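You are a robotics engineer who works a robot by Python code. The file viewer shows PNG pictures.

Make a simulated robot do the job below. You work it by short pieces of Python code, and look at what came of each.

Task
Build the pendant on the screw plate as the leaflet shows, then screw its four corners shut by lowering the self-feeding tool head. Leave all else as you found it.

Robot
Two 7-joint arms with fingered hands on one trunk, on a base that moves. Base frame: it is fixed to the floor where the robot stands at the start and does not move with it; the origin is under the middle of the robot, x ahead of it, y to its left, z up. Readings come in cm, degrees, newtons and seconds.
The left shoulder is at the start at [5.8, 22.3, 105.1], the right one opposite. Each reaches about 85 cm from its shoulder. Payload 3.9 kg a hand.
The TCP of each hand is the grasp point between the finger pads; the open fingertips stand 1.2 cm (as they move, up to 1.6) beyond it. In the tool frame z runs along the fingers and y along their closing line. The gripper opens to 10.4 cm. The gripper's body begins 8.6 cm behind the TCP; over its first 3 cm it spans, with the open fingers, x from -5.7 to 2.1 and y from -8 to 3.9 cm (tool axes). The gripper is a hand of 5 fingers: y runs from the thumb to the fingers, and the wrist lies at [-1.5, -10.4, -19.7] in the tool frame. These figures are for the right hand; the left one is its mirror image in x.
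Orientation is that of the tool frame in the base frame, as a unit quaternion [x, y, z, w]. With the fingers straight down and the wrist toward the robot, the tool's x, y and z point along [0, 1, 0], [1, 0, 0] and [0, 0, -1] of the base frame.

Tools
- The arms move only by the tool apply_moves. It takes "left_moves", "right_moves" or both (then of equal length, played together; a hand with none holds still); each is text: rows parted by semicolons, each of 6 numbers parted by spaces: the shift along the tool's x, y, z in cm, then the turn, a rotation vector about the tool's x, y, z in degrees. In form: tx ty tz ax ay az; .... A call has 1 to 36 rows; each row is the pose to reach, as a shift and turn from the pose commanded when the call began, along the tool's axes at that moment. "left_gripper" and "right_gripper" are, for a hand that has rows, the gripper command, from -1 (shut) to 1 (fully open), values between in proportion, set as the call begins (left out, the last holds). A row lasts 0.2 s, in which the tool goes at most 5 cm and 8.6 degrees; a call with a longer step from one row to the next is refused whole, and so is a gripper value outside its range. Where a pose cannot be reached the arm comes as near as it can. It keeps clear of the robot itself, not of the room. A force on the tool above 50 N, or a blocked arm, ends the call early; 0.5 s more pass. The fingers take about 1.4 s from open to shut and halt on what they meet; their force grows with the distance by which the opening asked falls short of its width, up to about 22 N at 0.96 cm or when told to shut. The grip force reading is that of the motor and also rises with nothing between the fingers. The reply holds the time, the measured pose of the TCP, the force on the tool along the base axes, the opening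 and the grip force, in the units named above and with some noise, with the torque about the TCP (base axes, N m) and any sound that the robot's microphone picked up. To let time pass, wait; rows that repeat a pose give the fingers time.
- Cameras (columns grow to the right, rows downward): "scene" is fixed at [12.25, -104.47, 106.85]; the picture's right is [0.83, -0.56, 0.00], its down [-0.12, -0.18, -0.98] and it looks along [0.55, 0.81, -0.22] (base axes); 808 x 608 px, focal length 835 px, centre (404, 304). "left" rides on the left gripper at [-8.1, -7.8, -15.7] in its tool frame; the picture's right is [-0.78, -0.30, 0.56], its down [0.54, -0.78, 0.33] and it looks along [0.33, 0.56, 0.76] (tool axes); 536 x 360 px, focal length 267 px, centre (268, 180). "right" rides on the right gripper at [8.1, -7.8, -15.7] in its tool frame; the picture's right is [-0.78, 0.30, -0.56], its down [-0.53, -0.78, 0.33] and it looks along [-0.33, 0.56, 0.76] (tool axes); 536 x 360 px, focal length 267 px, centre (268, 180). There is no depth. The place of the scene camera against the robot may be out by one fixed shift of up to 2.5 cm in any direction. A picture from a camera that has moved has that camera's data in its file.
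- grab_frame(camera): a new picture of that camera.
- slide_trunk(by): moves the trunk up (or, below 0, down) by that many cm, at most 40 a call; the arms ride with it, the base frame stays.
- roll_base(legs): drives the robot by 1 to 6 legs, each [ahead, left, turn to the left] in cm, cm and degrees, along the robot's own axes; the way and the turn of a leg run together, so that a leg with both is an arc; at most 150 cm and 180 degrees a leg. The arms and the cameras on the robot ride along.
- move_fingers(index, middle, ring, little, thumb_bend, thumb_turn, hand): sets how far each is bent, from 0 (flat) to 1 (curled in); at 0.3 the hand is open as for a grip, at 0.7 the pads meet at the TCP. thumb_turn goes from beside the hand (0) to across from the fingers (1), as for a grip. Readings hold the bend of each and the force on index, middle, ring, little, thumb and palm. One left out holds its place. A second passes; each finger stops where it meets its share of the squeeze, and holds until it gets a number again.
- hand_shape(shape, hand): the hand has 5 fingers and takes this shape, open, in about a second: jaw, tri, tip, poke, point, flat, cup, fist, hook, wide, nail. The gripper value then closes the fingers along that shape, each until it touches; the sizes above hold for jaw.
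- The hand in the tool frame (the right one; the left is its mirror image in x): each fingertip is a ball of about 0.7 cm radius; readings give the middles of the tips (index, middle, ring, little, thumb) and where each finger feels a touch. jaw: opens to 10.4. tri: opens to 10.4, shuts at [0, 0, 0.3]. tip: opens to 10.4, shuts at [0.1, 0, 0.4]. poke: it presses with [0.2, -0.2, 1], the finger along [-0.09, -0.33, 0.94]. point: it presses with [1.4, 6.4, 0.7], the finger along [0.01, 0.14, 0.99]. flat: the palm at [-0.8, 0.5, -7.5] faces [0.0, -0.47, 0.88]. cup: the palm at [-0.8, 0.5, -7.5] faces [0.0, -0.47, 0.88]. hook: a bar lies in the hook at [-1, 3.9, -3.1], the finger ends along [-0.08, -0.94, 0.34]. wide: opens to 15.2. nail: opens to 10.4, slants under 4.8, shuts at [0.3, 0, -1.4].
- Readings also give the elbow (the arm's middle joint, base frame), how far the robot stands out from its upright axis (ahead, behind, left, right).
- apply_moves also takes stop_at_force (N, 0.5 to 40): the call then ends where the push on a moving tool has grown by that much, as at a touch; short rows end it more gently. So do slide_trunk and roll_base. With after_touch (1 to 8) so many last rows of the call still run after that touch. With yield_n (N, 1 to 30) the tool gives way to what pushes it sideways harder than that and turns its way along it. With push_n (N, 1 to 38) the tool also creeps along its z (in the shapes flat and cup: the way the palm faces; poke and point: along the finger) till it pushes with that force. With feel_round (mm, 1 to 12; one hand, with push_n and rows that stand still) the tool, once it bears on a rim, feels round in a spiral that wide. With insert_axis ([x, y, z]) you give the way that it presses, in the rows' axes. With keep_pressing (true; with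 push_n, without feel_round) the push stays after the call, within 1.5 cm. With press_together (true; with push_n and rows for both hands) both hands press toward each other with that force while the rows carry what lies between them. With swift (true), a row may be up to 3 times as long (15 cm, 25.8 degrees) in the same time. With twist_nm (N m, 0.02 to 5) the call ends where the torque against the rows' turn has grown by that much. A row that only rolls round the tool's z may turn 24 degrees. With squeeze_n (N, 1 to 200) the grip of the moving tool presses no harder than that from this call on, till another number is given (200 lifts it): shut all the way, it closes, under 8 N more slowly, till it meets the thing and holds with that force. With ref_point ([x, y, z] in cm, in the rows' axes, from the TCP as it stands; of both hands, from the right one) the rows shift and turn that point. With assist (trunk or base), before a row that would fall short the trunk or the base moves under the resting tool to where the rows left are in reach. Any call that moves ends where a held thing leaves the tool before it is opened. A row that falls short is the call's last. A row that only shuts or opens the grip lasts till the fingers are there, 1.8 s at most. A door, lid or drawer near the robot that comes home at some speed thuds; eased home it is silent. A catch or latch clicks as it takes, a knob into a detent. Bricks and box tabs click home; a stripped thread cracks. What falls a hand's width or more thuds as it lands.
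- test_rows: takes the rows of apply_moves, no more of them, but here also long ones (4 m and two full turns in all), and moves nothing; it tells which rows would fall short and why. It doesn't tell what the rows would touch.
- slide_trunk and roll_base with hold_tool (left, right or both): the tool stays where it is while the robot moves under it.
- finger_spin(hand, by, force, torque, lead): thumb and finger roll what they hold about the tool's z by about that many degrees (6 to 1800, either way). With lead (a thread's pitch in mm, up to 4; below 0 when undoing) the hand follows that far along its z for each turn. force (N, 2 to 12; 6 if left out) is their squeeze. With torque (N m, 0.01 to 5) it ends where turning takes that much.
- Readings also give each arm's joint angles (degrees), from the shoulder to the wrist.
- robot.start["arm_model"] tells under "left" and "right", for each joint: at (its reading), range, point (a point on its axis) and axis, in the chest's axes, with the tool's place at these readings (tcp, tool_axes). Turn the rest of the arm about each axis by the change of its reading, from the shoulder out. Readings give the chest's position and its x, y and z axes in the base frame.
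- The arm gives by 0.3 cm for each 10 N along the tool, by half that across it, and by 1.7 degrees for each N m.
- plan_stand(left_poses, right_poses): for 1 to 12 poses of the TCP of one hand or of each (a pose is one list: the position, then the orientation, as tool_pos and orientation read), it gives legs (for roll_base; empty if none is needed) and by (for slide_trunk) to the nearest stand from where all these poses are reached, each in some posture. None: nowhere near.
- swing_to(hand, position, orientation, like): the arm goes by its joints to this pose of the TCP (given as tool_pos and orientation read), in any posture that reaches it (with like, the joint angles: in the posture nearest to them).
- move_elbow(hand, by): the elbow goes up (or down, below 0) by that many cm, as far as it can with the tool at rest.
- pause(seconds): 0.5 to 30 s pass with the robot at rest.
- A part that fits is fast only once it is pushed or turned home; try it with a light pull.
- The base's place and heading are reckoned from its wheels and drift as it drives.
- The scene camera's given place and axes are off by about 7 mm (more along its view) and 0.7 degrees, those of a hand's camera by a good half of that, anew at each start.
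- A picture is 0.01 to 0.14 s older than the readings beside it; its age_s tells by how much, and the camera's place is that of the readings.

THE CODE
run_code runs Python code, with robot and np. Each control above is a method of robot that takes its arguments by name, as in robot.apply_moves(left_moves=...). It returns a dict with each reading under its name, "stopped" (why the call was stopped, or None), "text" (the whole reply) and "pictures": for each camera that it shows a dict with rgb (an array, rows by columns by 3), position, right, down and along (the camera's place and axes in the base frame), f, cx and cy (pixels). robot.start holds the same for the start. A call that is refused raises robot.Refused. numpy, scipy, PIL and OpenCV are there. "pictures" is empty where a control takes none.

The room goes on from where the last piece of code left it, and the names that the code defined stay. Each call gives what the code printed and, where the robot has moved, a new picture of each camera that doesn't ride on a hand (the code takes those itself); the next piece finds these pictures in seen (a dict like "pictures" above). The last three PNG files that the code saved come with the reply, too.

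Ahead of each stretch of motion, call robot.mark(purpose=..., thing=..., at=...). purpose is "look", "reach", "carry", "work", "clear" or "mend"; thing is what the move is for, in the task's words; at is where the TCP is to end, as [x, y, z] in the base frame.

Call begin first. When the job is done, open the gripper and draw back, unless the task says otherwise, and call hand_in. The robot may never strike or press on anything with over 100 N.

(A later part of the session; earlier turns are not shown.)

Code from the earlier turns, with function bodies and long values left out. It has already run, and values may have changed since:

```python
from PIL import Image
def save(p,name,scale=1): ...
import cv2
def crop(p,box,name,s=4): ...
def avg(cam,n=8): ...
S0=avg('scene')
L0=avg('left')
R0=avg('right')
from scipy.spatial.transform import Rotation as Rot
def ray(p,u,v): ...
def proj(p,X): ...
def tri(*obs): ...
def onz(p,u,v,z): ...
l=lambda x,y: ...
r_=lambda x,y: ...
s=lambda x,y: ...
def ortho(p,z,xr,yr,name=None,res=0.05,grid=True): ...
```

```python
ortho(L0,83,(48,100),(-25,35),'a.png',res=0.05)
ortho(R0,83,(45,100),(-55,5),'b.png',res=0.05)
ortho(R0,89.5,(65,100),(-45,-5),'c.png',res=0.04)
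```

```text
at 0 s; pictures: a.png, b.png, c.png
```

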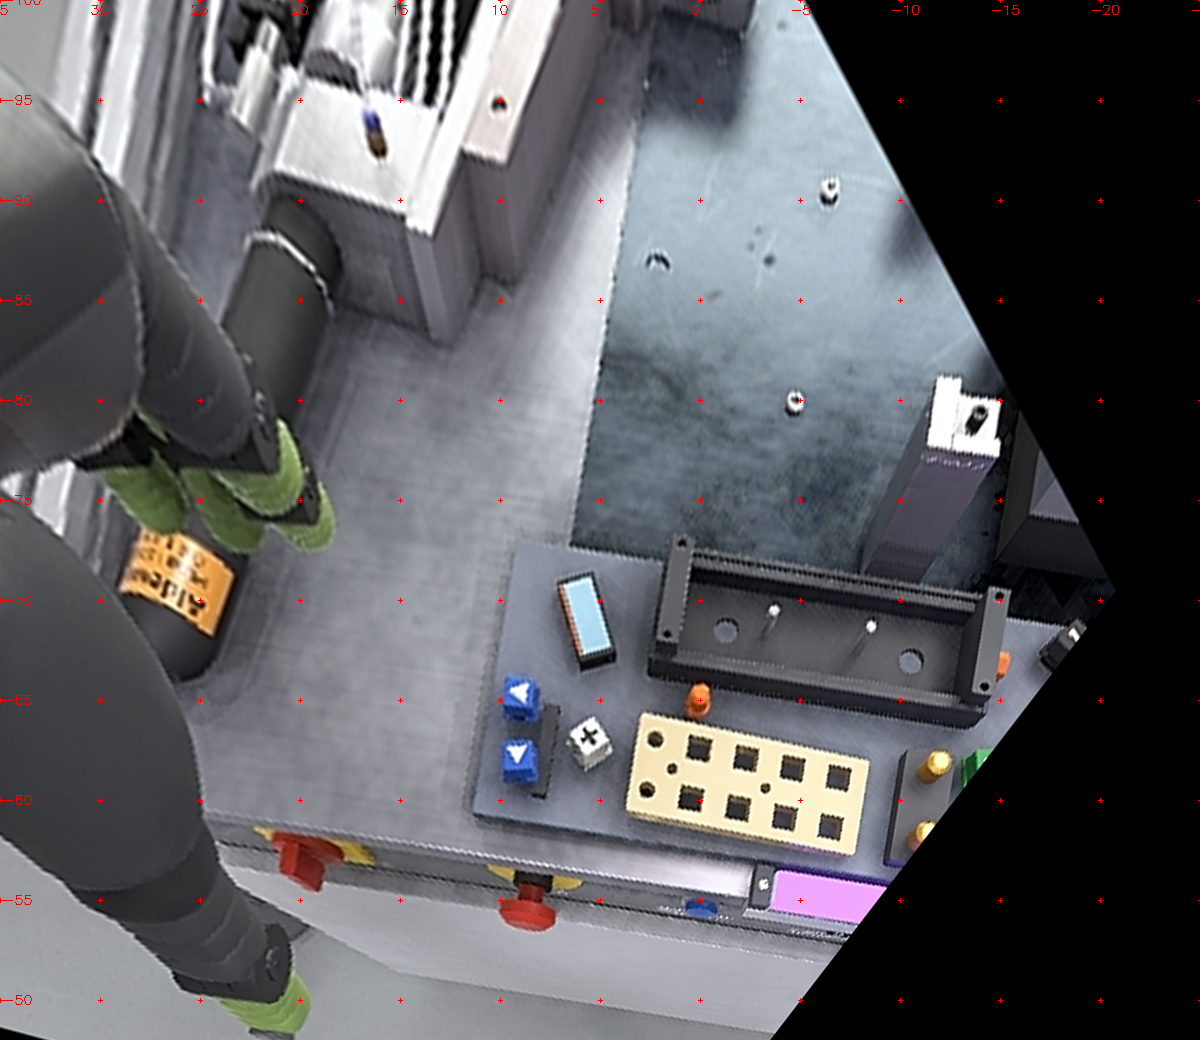

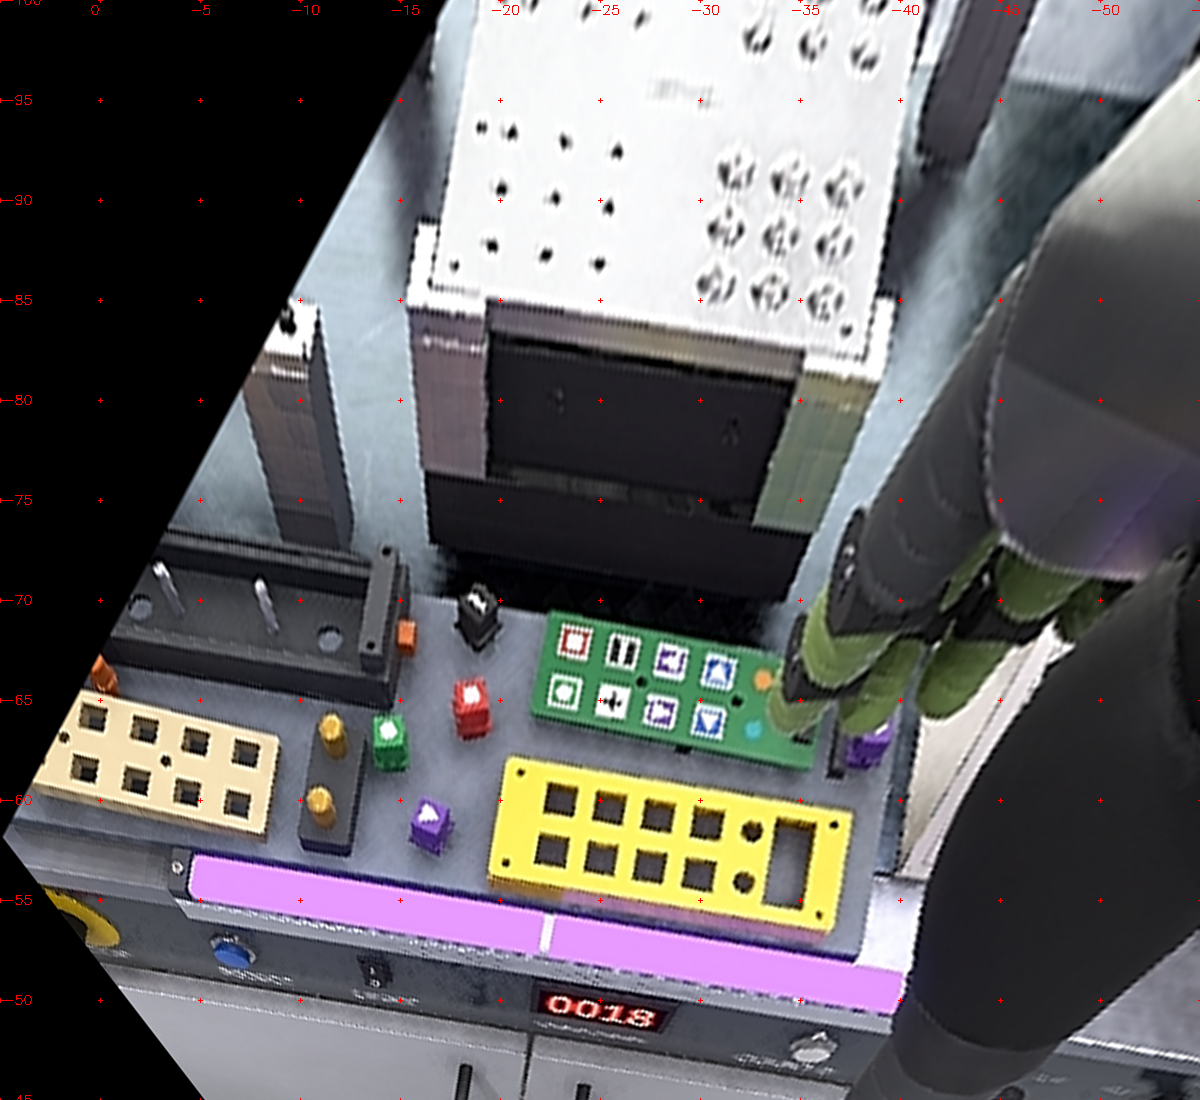

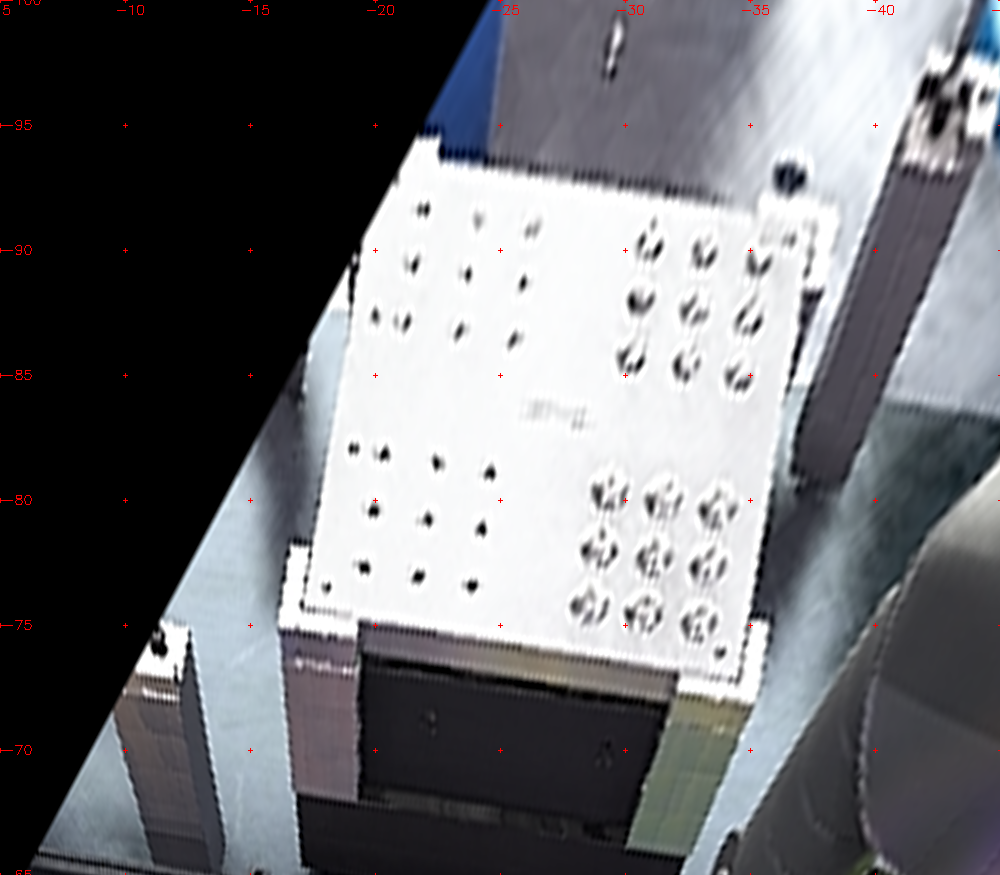

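```python
for n,(u,v) in dict(leafBL=(395,392),leafB2=(597,537),edge1=(341,433),edge2=(520,608),postR=(597,560),postL=(185,275),postLB=(420,235),stand=(772,485)).items():
    print(n,onz(S0,u,v,80.5))
print(tri((S0,395,392),(R0,587/2,425/2)))
# rectify leaflet using cell grid homography
src=np.float32([[390+637/5,130+172/5],[390+893/5,130+200/5],[390+275/5,300+587/5],[390+55/5,300+438/5],[390+710/5,300+897/5],[390+700/5,130+608/5],[390+440/5,130+543/5]])
dst=np.float32([[0,0],[1,0],[1,3],[0,3],[2.5,3],[1,1],[0,1]])
H,_=cv2.findHomography(src[[0,1,2,3,5,6]],dst[[0,1,2,3,5,6]])
T=np.array([[330,0,40],[0,330,130],[0,0,1]])
im=cv2.warpPerspective(S0['rgb'],T@H,(1500,1180),flags=cv2.INTER_CUBIC)
Image.fromarray(im).save('a.png')
```

```text
leafBL [ 55.15 -39.41  80.5 ]
leafB2 [ 49.97 -70.78  80.5 ]
edge1 [ 45.35 -45.89  80.5 ]
edge2 [ 40.54 -73.99  80.5 ]
postR [ 47.84 -72.78  80.5 ]
postL [59.61 32.17 80.5 ]
postLB [120.98  49.93  80.5 ]
stand [ 66.37 -72.52  80.5 ]
(array([ 55.68, -40.36,  81.58]), [13.4, 7.7])
at 0 s; pictures: a.png
```

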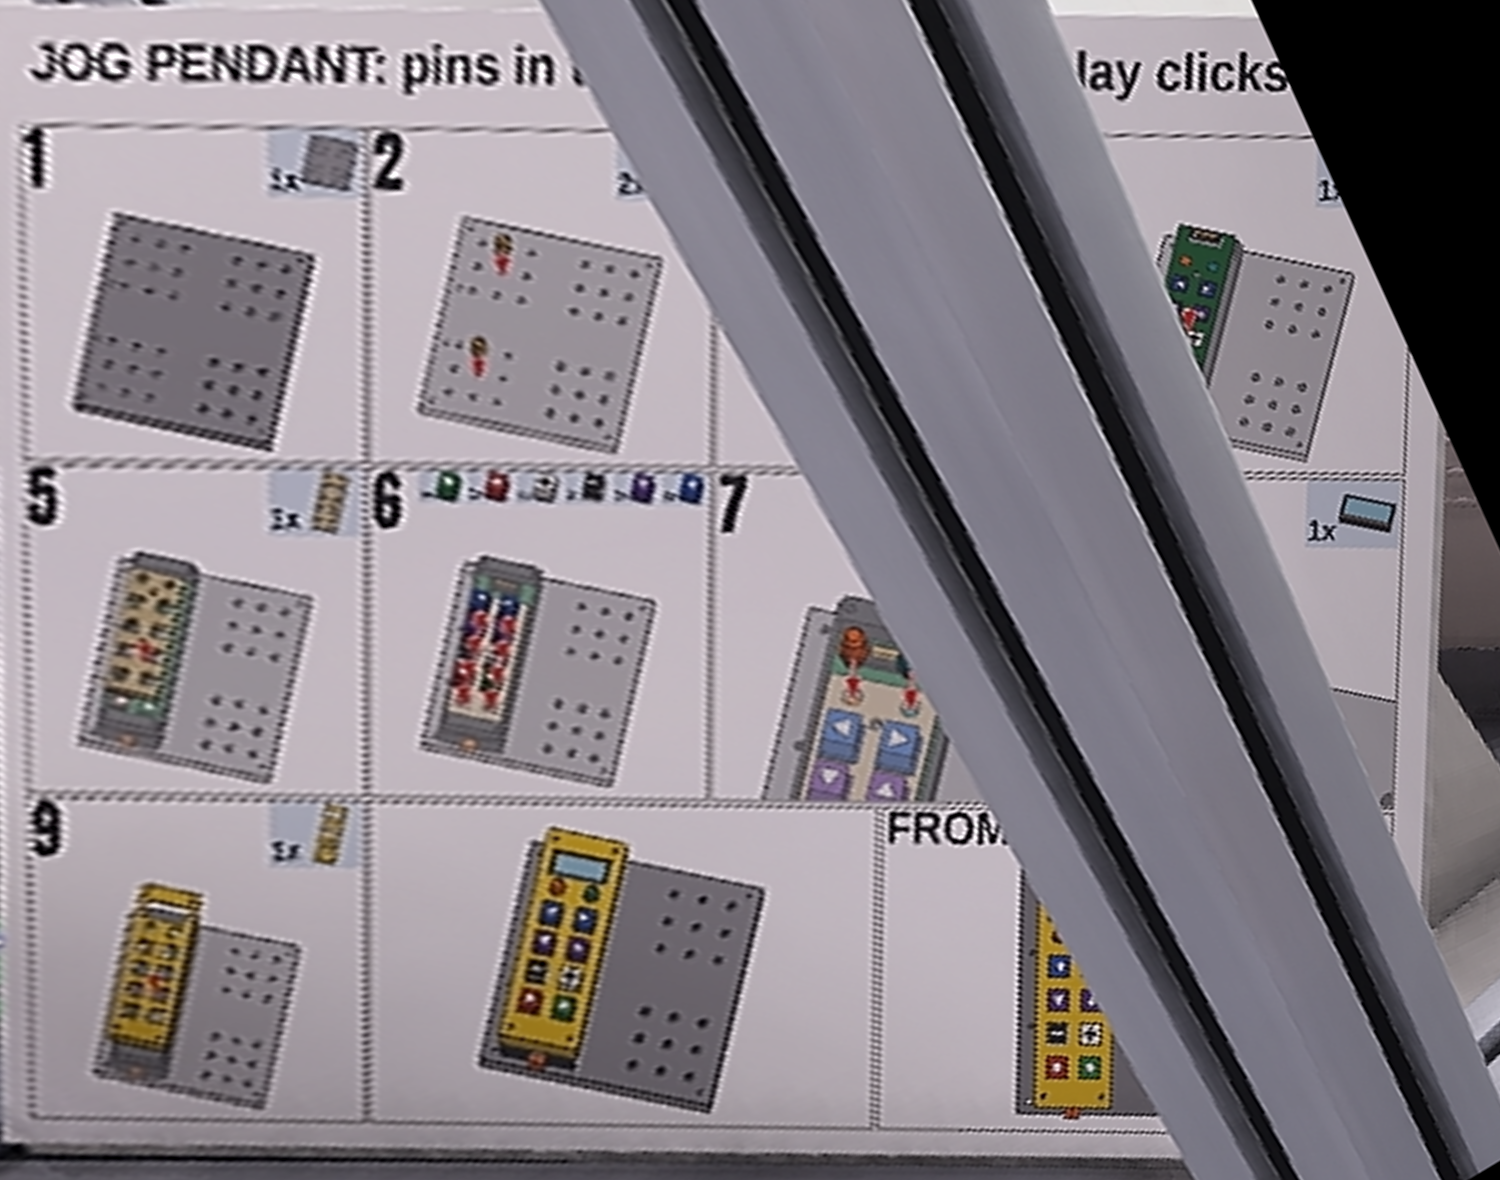

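```python
RN=np.array([[0,1,0],[1,0,0],[0,0,-1.]])
def Rz(a): return Rot.from_euler('z',a,degrees=True).as_matrix()
def ori(yaw=0,pitch=0,roll=0):
    return Rot.from_euler('ZYX',[yaw,-pitch,roll],degrees=True).as_matrix()@RN
def quat(R): return Rot.from_matrix(R).as_quat().tolist()
last=dict(robot.start)
def upd(r):
    global last
    last={**last,**{k:v for k,v in r.items() if k!='pictures'}}; return r
def pose(h,r=None):
    r=r or last
    return np.array(r[h+'_tool_pos'],float),Rot.from_quat(r[h+'_orientation']).as_matrix()
CAM={}
for h,p in (('left',L0),('right',R0)):
    t,R=pose(h)
    CAM[h]=(R.T@(p['position']-t),R.T@np.stack([p['right'],p['down'],p['along']],1))
    print(h,CAM[h][0],CAM[h][1].T.round(3))
def vcam(h,t,R):
    A=R@CAM[h][1]
    return dict(position=np.array(t)+R@CAM[h][0],right=A[:,0],down=A[:,1],along=A[:,2],f=267.2,cx=268,cy=180)
handpoly=np.array([[272,150],[300,128],[360,108],[420,140],[536,200],[536,360],[440,360],[370,245],[275,305],[225,322],[225,290],[290,220],[310,190]],np.float32)
def free(uv,h='right'):
    u,v=uv
    if h=='left': u=536-u
    return 0<u<536 and 0<v<360 and cv2.pointPolygonTest(handpoly,(float(u),float(v)),False)<0
BL=np.array([55.7,-40.4,81.5]);TL=np.array([68.7,-42.3,105.4]);ex=np.array([-0.16,-0.987,0])*37
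nl=np.cross(ex,TL-BL);nl/=np.linalg.norm(nl);print(nl)
pts=np.array([BL+a*ex+b*(TL-BL) for a in np.linspace(.38,1,7) for b in np.linspace(0,1,7)])
hp=np.array([[0.6,6.6,1],[-4.3,6.4,-1.9],[-2.8,6.7,.7],[0,-6.7,1],[-5.8,4,-8],[-5.8,-8,-12],[-6,-10,-20]])
best=[]
rng=np.random.default_rng(0)
for i in range(30000):
    yaw,pit,rol=rng.uniform(-70,10),rng.uniform(10,60),rng.uniform(-40,20)
    t=np.array([rng.uniform(30,50),rng.uniform(-70,-40),rng.uniform(90,112)])
    R=ori(yaw,pit,rol);c=vcam('right',t,R)
    W=t+hp@R.T
    if ((W-BL)@nl).min()<6 or np.linalg.norm(W[:,:2]-[46,-76],axis=1).min()<9 or W[:,2].min()<88: continue
    if ((pts-c['position'])@c['along']).min()<5: continue
    uv=proj(c,pts)
    if (uv.min(0)<-30).any(): continue
    fr=np.mean([free(q) for q in uv])
    if fr>0.95: best.append((cv2.contourArea(cv2.convexHull(uv.astype(np.float32)))*fr,fr,yaw,pit,rol,*t))
best.sort(reverse=True);print(np.array(best[:10]))
print('base corner',[onz(R0,20,330,z) for z in (15,25,35)])
```

```text
left [ -8.21  -7.72 -15.84] [[-0.77 -0.3   0.56]
 [ 0.54 -0.78  0.33]
 [ 0.33  0.56  0.76]]
right [  8.1   -7.58 -15.77] [[-0.78  0.3  -0.56]
 [-0.54 -0.78  0.33]
 [-0.33  0.56  0.76]]
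[-0.87  0.14  0.48]
[[48628.47     0.98   -39.79    46.07    -2.95    46.04   -60.82   100.97]
 [48051.42     0.96   -42.17    47.02     0.95    45.38   -61.36    96.73]
 [47831.15     0.98   -68.29    19.17    -1.37    46.69   -59.61   103.84]
 [47656.5      0.96   -46.73    47.88     3.25    41.78   -61.42    98.11]
 [46737.43     0.98   -65.04    26.59     6.68    49.     -60.21   101.29]
 [45853.1      1.     -62.38    43.13    14.03    40.2    -59.71   102.44]
 [45755.31     0.96   -49.51    41.19    -1.74    42.79   -60.01   100.76]
 [45713.4      0.98   -62.61    33.13     9.06    38.05   -59.29   101.71]
 [45311.95     0.98   -48.28    42.97     2.35    42.19   -60.45   100.48]
 [45288.1      0.96   -62.98    17.56     7.29    46.47   -59.27   100.29]]
base corner [array([ 23.69, -13.44,  15.  ]), array([ 24.78, -14.03,  25.  ]), array([ 25.86, -14.63,  35.  ])]
at 0 s; pictures: none, as the robot has not moved
```

```python
from scipy.spatial.transform import Slerp
def plan_rows(h,wps,step=4.0,ang=7.5,ease=True,start=None,n=None):
    """wps: list of (pos,R). returns list of (pos,R) samples along polyline with rounded corners"""
    t0,R0_=start or pose(h)
    Ps=[np.array(t0,float)]+[np.array(w[0],float) for w in wps]
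    Rs=[R0_]
    for w in wps: Rs.append(w[1] if w[1] is not None else Rs[-1])
    cost=[max(np.linalg.norm(Ps[i+1]-Ps[i])/step,np.degrees(Rot.from_matrix(Rs[i].T@Rs[i+1]).magnitude())/ang,1e-6) for i in range(len(wps))]
    ns=[max(1,int(np.ceil(c-1e-6))) for c in cost]
    if n is not None:
        while sum(ns)<n: ns[int(np.argmax([c/k for c,k in zip(cost,ns)]))]+=1
    out=[]
    for i,k in enumerate(ns):
        sl=Slerp([0,1],Rot.from_matrix([Rs[i],Rs[i+1]]))
        for j in range(1,k+1):
            out.append((Ps[i]+(Ps[i+1]-Ps[i])*j/k,sl(j/k).as_matrix()))
    return out
def rows_txt(h,samples,start=None):
    t0,R0_=start or pose(h)
    return '; '.join(' '.join('%.3f'%x for x in np.r_[R0_.T@(p-t0),Rot.from_matrix(R0_.T@R).as_rotvec(degrees=True)]) for p,R in samples)
def ypr(R):
    e=Rot.from_matrix(R@RN.T).as_euler('ZYX',degrees=True); return np.array([e[0],-e[1],e[2]])
def rep(r,hs=('left','right')):
    if r.get('stopped'): print('STOPPED:',r['stopped'])
    for h in hs:
        t,R=pose(h,r)
        print(h,'t=%.1f'%r['time'],t,'ypr',ypr(R),'F',r[h+'_contact_force'],'w',r[h+'_grip_width'],'g',r[h+'_grasp_force'],'q',r[h+'_joint angles'])
    for ln in r['text'].split('\n'):
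        k=ln.split(':')[0]
        if k not in r and not ln.startswith('at ') and ln.strip(): print('  >',ln)
    for k in r:
        if k not in robot.start and k not in('taken',): print('  >>',k,r[k])
def move(h,wps,grip=None,step=4.0,ang=7.5,hold=0,quiet=False,**kw):
    sm=plan_rows(h,wps,step,ang); sm+= [sm[-1]]*hold
    a={h+'_moves':rows_txt(h,sm)}
    if grip is not None: a[h+'_gripper']=grip
    r=upd(robot.apply_moves(**a,**kw))
    if not quiet: rep(r,(h,))
    return r
def test(h,wps):
    r=robot.test_rows(**{h+'_moves':rows_txt(h,[(np.array(p,float),R) for p,R in wps])}); print(r['text'])
test('right',[([44,-38,106],ori(0,42)),([44,-60,101],ori(-45,43))])
```

```text
every row is in reach
right fingertips at the last pose, as now bent (base frame): [[47.5, -62.6, 105.0], [46.4, -63.9, 105.0], [45.0, -64.9, 105.3], [42.9, -65.0, 106.5], [41.0, -56.9, 97.1]]
at 0 s; pictures: scene
```

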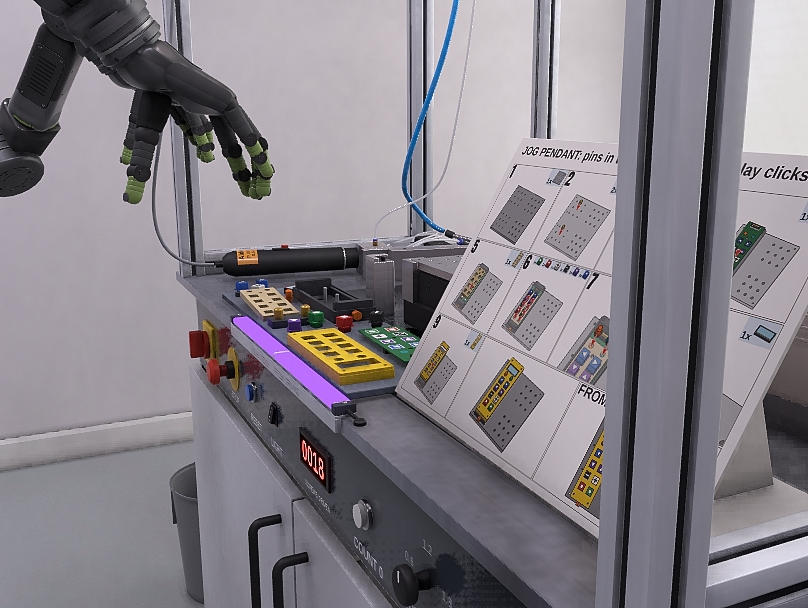

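```python
robot.mark(purpose='look',thing='self-feeding tool head and leaflet',at=[44,-60,101])
r=move('right',[([44,-38,104],ori(-3,42))])
print(r['text'])
R1=avg('right');R1['pose']=pose('right');save(R1,'a.png',2.5)
```

```text
right t=2.6 [ 43.84 -38.01 104.29] ypr [-3.09 41.76  0.14] F [0.6, -0.1, 0.1] w 10.36 g 0.1 q [16.2, 54.7, 37.1, 142.1, 49.9, -77.7, 27.5]
  >> right joints allow a turn about the tool's z of [0.0, -230.0]
time: 2.6
left_tool_pos: [53.6, 12.73, 101.73]
left_orientation: [0.706, 0.708, 0.0, -0.001]
left_contact_force: [-0.1, 1.1, -0.3]
left_ft_torque: [0.01, 0.02, -0.06]
left_grip_width: 10.36
left_grasp_force: 0.1
left_shape: jaw
left_bend: [0.3, 0.3, 0.3, 0.3, 0.3, 0.97]
left_finger forces: [0.0, 0.1, 0.0, 0.0, 0.0, 0.1]
left_fingertips: [[-0.56, 5.79, 0.26], [1.15, 5.95, 0.39], [2.77, 6.03, -0.02], [4.29, 5.69, -1.91], [0.0, -5.96, 0.21]]
left_joint angles: [90.4, 26.8, -45.2, 104.9, 52.4, -114.5, 53.1]
left_elbow: [35.45, 35.82, 101.57]
right_tool_pos: [43.84, -38.01, 104.29]
right_orientation: [0.678, 0.643, 0.246, 0.258]
right_contact_force: [0.6, -0.1, 0.1]
right_ft_torque: [-0.01, 0.01, 0.02]
right_grip_width: 10.36
right_grasp_force: 0.1
right_shape: jaw
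right_bend: [0.3, 0.3, 0.3, 0.3, 0.3, 0.97]
right_finger forces: [0.0, 0.0, 0.0, 0.0, 0.1, 0.0]
right_fingertips: [[0.58, 5.74, 0.27], [-1.14, 5.9, 0.36], [-2.86, 5.99, 0.03], [-4.3, 5.72, -1.9], [0.02, -5.92, 0.21]]
right_joint angles: [16.2, 54.7, 37.1, 142.1, 49.9, -77.7, 27.5]
right_elbow: [9.15, -49.7, 87.53]
right joints allow a turn about the tool's z of: [0.0, -230.0]
trunk travel left (down, up): [-17.5, 21.6]
robot x, y, heading: [-0.06, -0.16, -0.1]
stands out: [61.2, 42.4, 43.3, 57.6]
chest position: [1.94, -0.1, 105.72]
chest axes: [[0.9858, 0.0001, -0.1677], [0.0, 1.0, 0.0011], [0.1677, -0.001, 0.9858]]
at 3 s; pictures: scene, a.png
```

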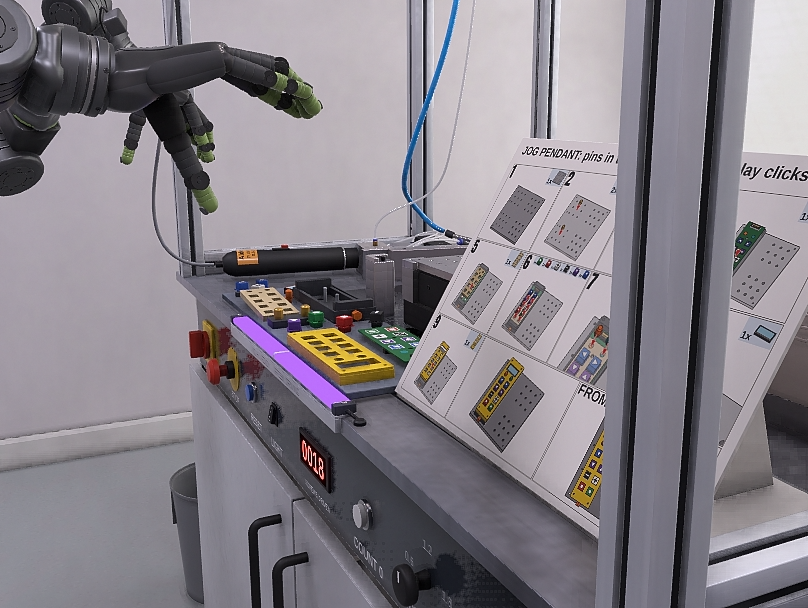

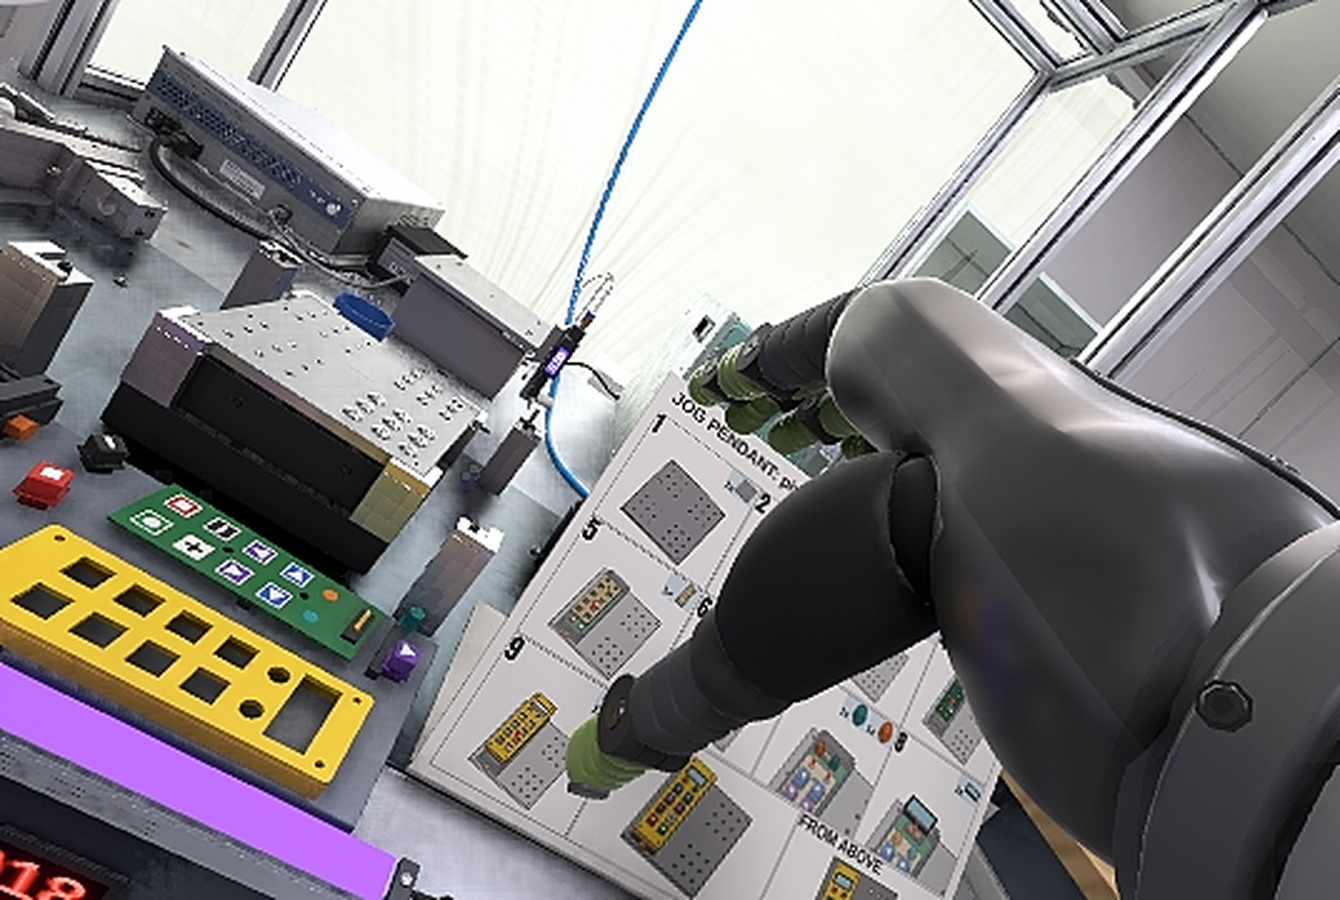

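```python
print([ (z,proj(R1,[84,-25,z])) for z in (100,110,120,130,140)])
r=move('right',[([44,-60,101],ori(-45,43))])
R2=avg('right');R2['pose']=pose('right');save(R2,'a.png',2.5)
```

```text
[(100, array([160.02,  99.89])), (110, array([189.12,  54.72])), (120, array([220.64,   5.79])), (130, array([254.91, -47.41])), (140, array([ 292.3 , -105.46]))]
right t=4.2 [ 43.97 -60.   100.89] ypr [-44.96  43.29  -0.04] F [0.7, -0.3, -0.5] w 10.36 g 0.1 q [12.9, 49.7, 36.9, 125.3, 10.4, -78.0, 31.9]
  >> right joints allow a turn about the tool's z of [230.0, -240.0]
at 4 s; pictures: scene, a.png
```

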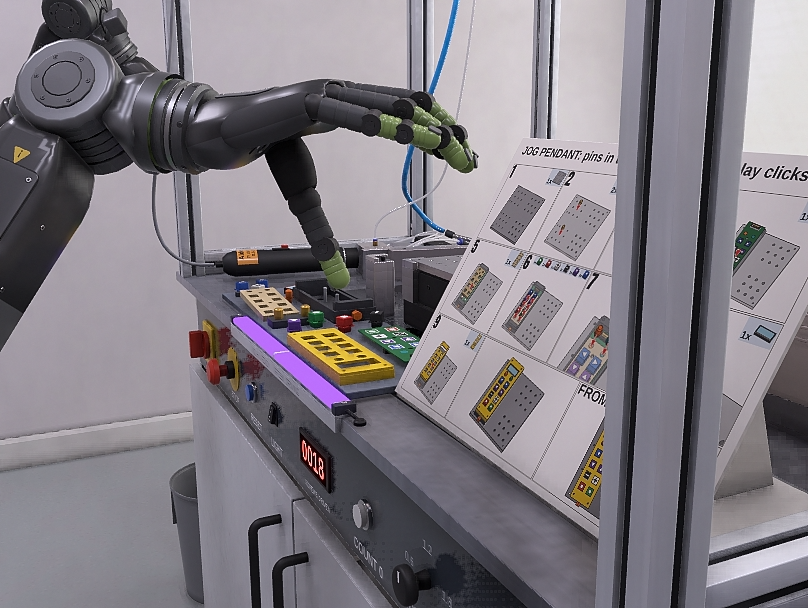

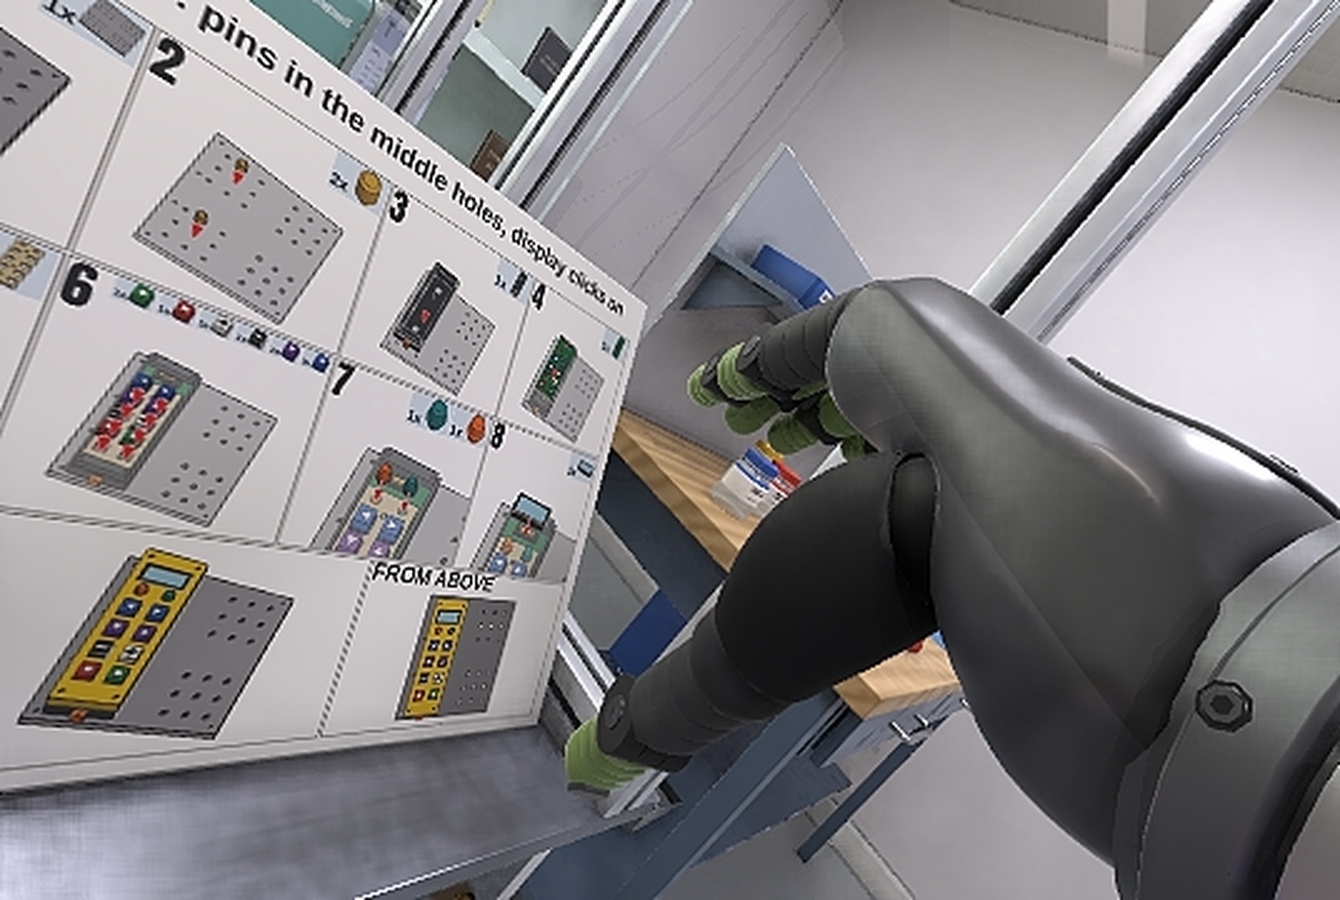

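```python
R2=avg('right',24);R2['pose']=pose('right')
src=np.float32([[158,32],[388,172],[530,268],[338,358],[72,254],[276,541],[566,580],[619,325]])/2.5
dst=np.float32([[1,0],[2,0],[3,0],[2,1],[1,1],[2,2],[4,2],[4,0]])
H,_=cv2.findHomography(src-0.5,dst)
def cell(x0,y0,w,h,s,name):
    T=np.array([[s,0,-x0*s],[0,s,-y0*s],[0,0,1]])
    Image.fromarray(cv2.warpPerspective(R2['rgb'],T@H,(int(w*s),int(h*s)),flags=cv2.INTER_CUBIC)).save(name)
cell(1,0,3,1,520,'a.png');cell(1,1,3,1,520,'b.png');cell(1,2,3,1,520,'c.png')
```

```text
at 4 s; pictures: a.png, b.png, c.png
```

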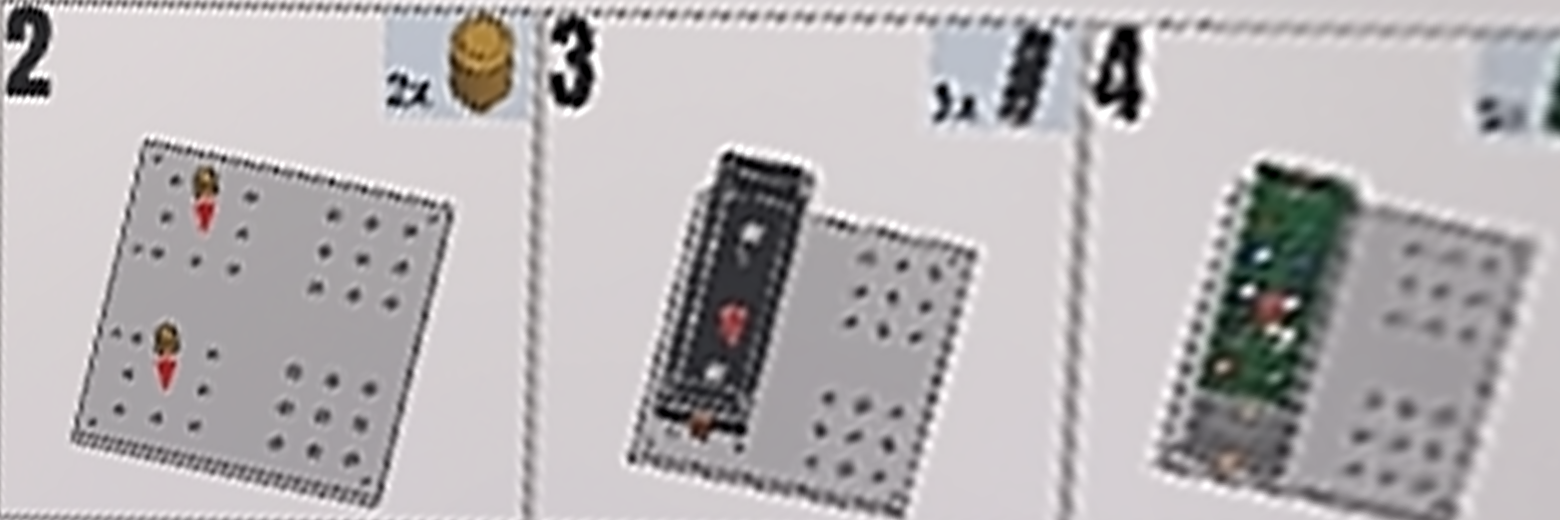

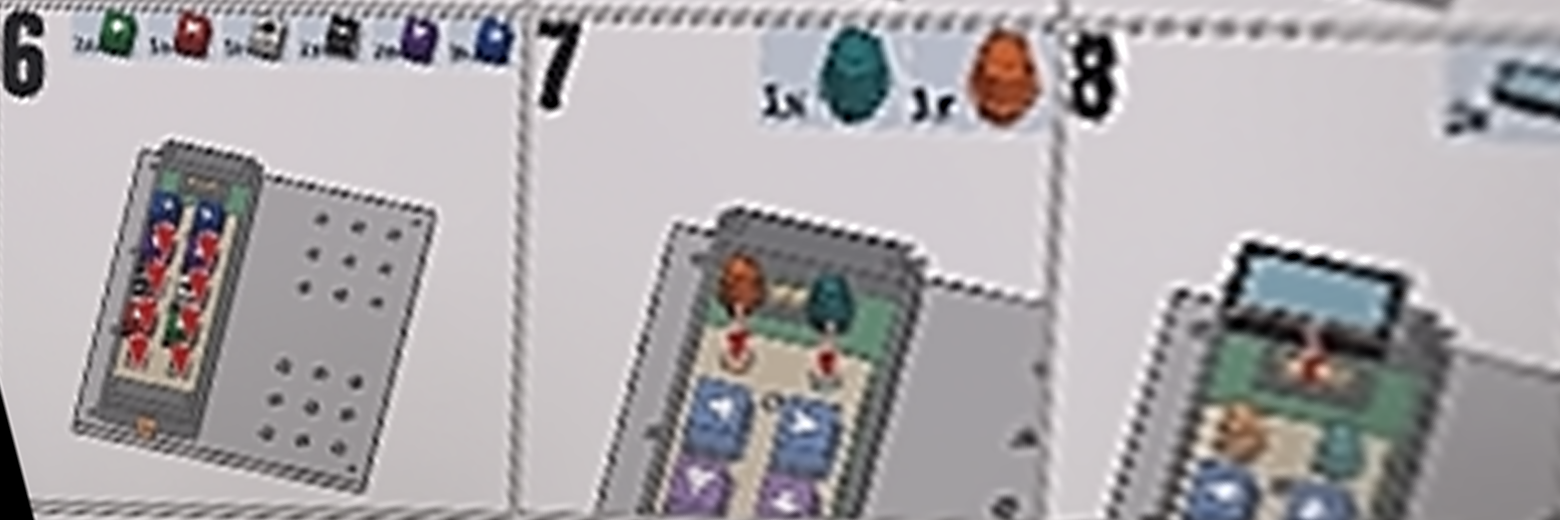

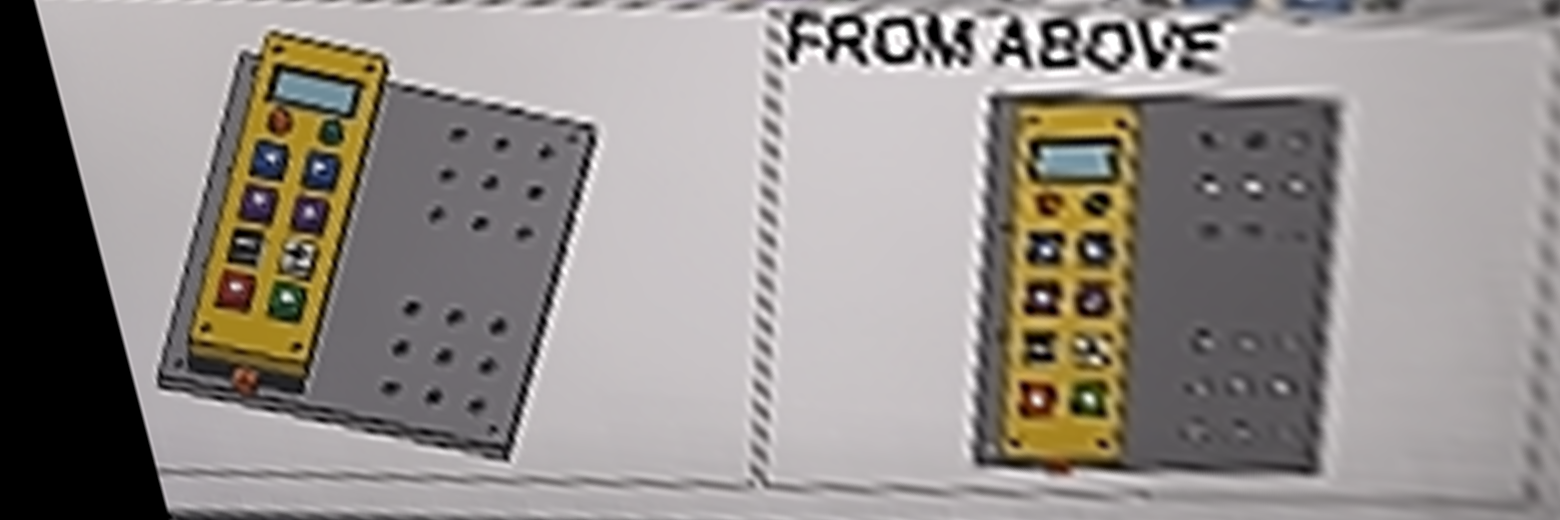

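```python
for yaw,pit in ((-10,70),(-15,75),(-10,80)):
    c=vcam('right',[44,-42,106],ori(yaw,pit))
    print(yaw,pit,[ (z,proj(c,[84,-25,z]).round()) for z in (100,120,140,160,180)], proj(c,[84,10,140]).round(), proj(c,[60,-25,160]).round())
test('right',[([44,-42,106],ori(-10,72))])
```

```text
-10 70 [(100, array([ 37., 166.])), (120, array([115.,  73.])), (140, array([177.,  -1.])), (160, array([228., -62.])), (180, array([ 271., -113.]))] [ -45. -226.] [ 300. -182.]
-15 75 [(100, array([ -8., 170.])), (120, array([85., 72.])), (140, array([154.,  -1.])), (160, array([206., -56.])), (180, array([ 248., -100.]))] [ -96. -265.] [ 281. -160.]
-10 80 [(100, array([  3., 200.])), (120, array([ 93., 105.])), (140, array([156.,  37.])), (160, array([203., -12.])), (180, array([239., -51.]))] [ -52. -156.] [ 264. -105.]
every row is in reach
right fingertips at the last pose, as now bent (base frame): [[46.2, -41.7, 111.6], [46.1, -43.4, 111.6], [45.4, -45.0, 111.7], [43.3, -46.1, 112.1], [42.5, -41.6, 100.5]]
at 4 s; pictures: scene
```

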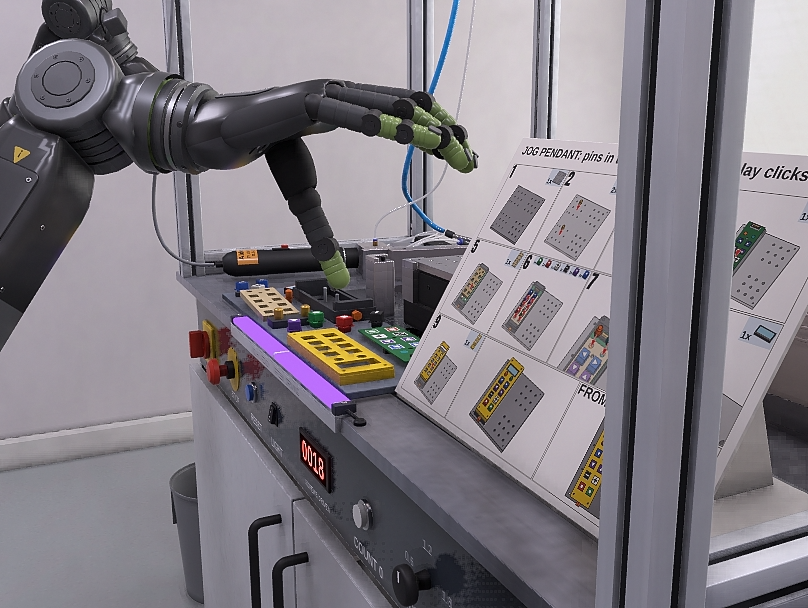

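```python
for yaw,pit,t in ((10,70,[46,-38,118]),(15,75,[46,-34,118]),(10,80,[46,-38,118])):
    c=vcam('right',t,ori(yaw,pit))
    print(yaw,pit,[ (z,proj(c,[84,-25,z]).round()) for z in (100,120,140,160,180)], proj(c,[84,10,140]).round(), proj(c,[60,-25,160]).round())
    test('right',[(t,ori(yaw,pit))])
```

```text
10 70 [(100, array([100., 277.])), (120, array([164., 183.])), (140, array([216., 106.])), (160, array([259.,  41.])), (180, array([296., -13.]))] [61.  5.] [298. -58.]
every row is in reach
right fingertips at the last pose, as now bent (base frame): [[48.2, -36.9, 123.5], [48.6, -38.6, 123.6], [48.5, -40.3, 123.7], [46.9, -42.1, 124.1], [44.3, -38.2, 112.5]]
15 75 [(100, array([127., 315.])), (120, array([187., 216.])), (140, array([234., 139.])), (160, array([271.,  77.])), (180, array([302.,  27.]))] [91. 58.] [307.  -9.]
every row is in reach
right fingertips at the last pose, as now bent (base frame): [[47.6, -32.9, 123.7], [48.2, -34.5, 123.8], [48.2, -36.2, 123.9], [46.8, -38.2, 124.2], [44.8, -34.3, 112.4]]
10 80 [(100, array([ 71., 322.])), (120, array([143., 213.])), (140, array([195., 135.])), (160, array([235.,  76.])), (180, array([266.,  29.]))] [37. 43.] [269. -11.]
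every row is in reach
right fingertips at the last pose, as now bent (base frame): [[47.2, -37.1, 123.8], [47.6, -38.8, 123.9], [47.5, -40.5, 124.0], [45.9, -42.3, 124.1], [45.3, -38.1, 112.3]]
at 4 s; pictures: scene
```

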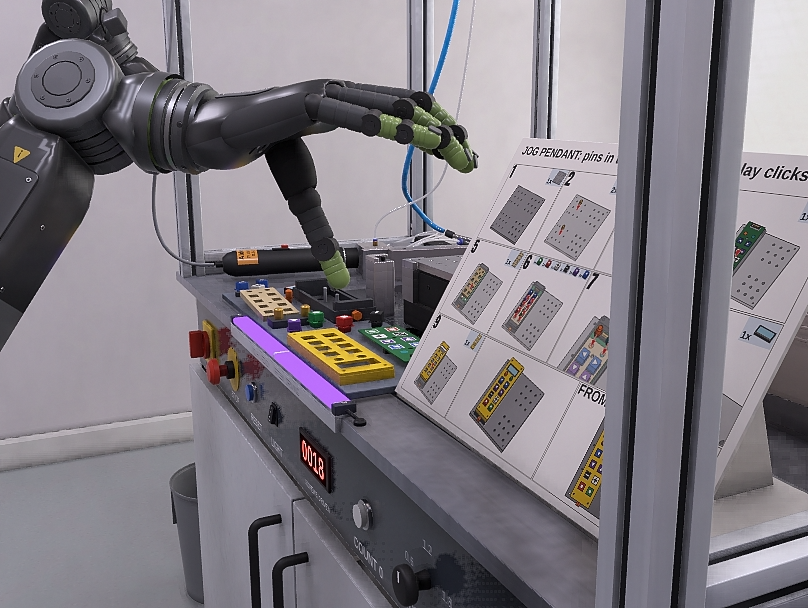

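```python
robot.mark(purpose='look',thing='self-feeding tool head',at=[46,-36,115])
r=move('right',[([46,-36,115],ori(12,70))])
R3=avg('right');R3['pose']=pose('right');save(R3,'a.png',2.5)
```

```text
right t=6.5 [ 46.13 -35.98 115.2 ] ypr [11.56 70.27  0.5 ] F [0.3, 0.2, 0.6] w 10.36 g 0.1 q [18.1, 52.8, 38.0, 134.6, 59.0, -43.7, 16.6]
  >> right joints allow a turn about the tool's z of [40.0, -210.0]
at 7 s; pictures: scene, a.png
```

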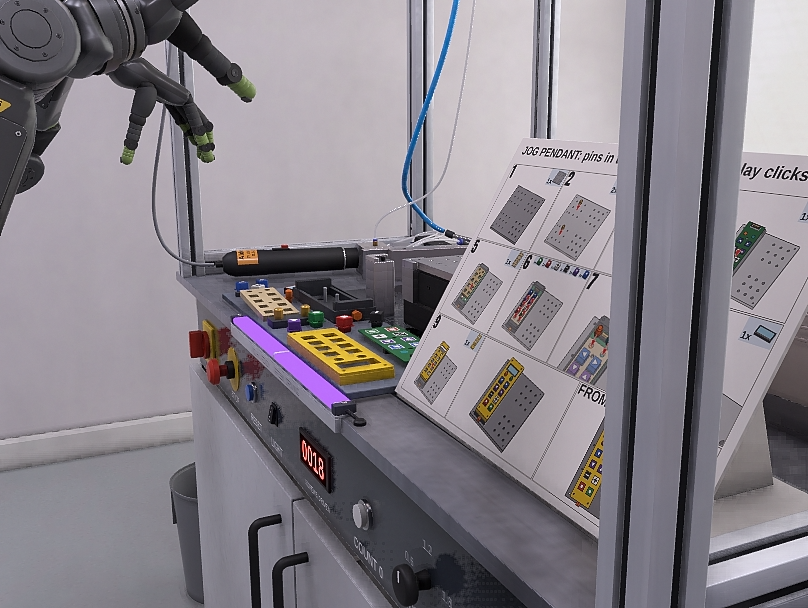

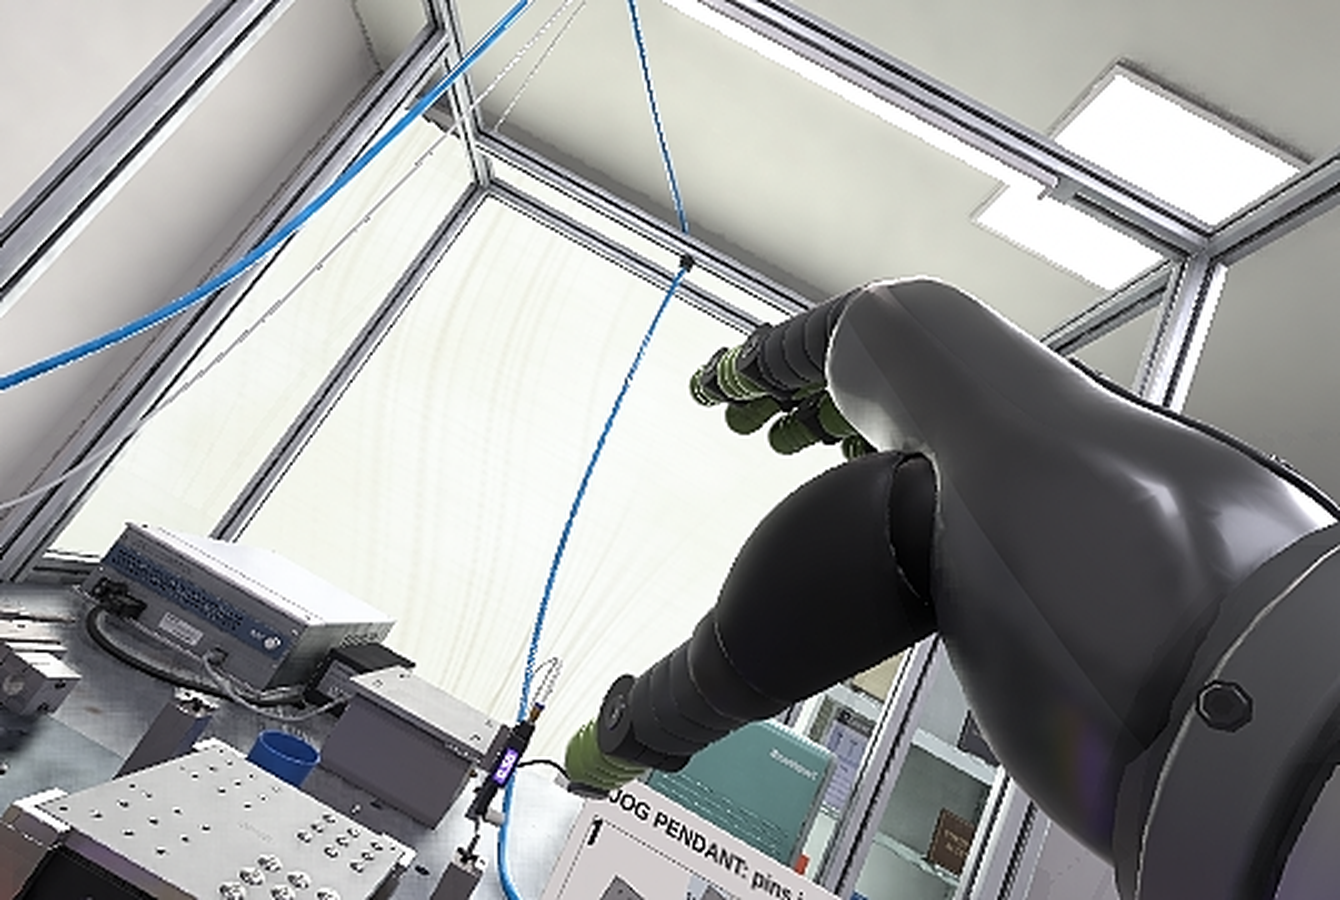

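```python
def PQ(t,R): return [float(x) for x in t]+quat(R)
Lp=[PQ([68,-6,83],ori(-9)),PQ([84,-23,92],ori(-99)),PQ([62,9,83],ori(0)),PQ([88,-23,93],ori(-99))]
Rp=[PQ([65,-29,83],ori(-9)),PQ([84,-23,92],ori(81)),PQ([57,-28,83],ori(-9)),PQ([89,-24,92],ori(-9)),PQ([63,-38,83],ori(0))]
for a in (dict(left_poses=Lp),dict(right_poses=Rp),dict(left_poses=Lp,right_poses=Rp)):
    r=robot.plan_stand(**a); print(r['text'])
crop(L0,(180,0,340,240),'a.png',5)
crop(R1,(0,20,200,200),'b.png',6)
crop(S0,(130,130,490,300),'c.png',4)
```

```text
legs: [[22.5, -30.0, 0.0], [0.0, 0.0, -60.0]]
by: 0.0
legs: [[30.0, 15.0, 0.0], [0.0, 0.0, 15.0]]
by: 0.0
legs: None
by: None
at 7 s; pictures: scene, a.png, b.png, c.png
```

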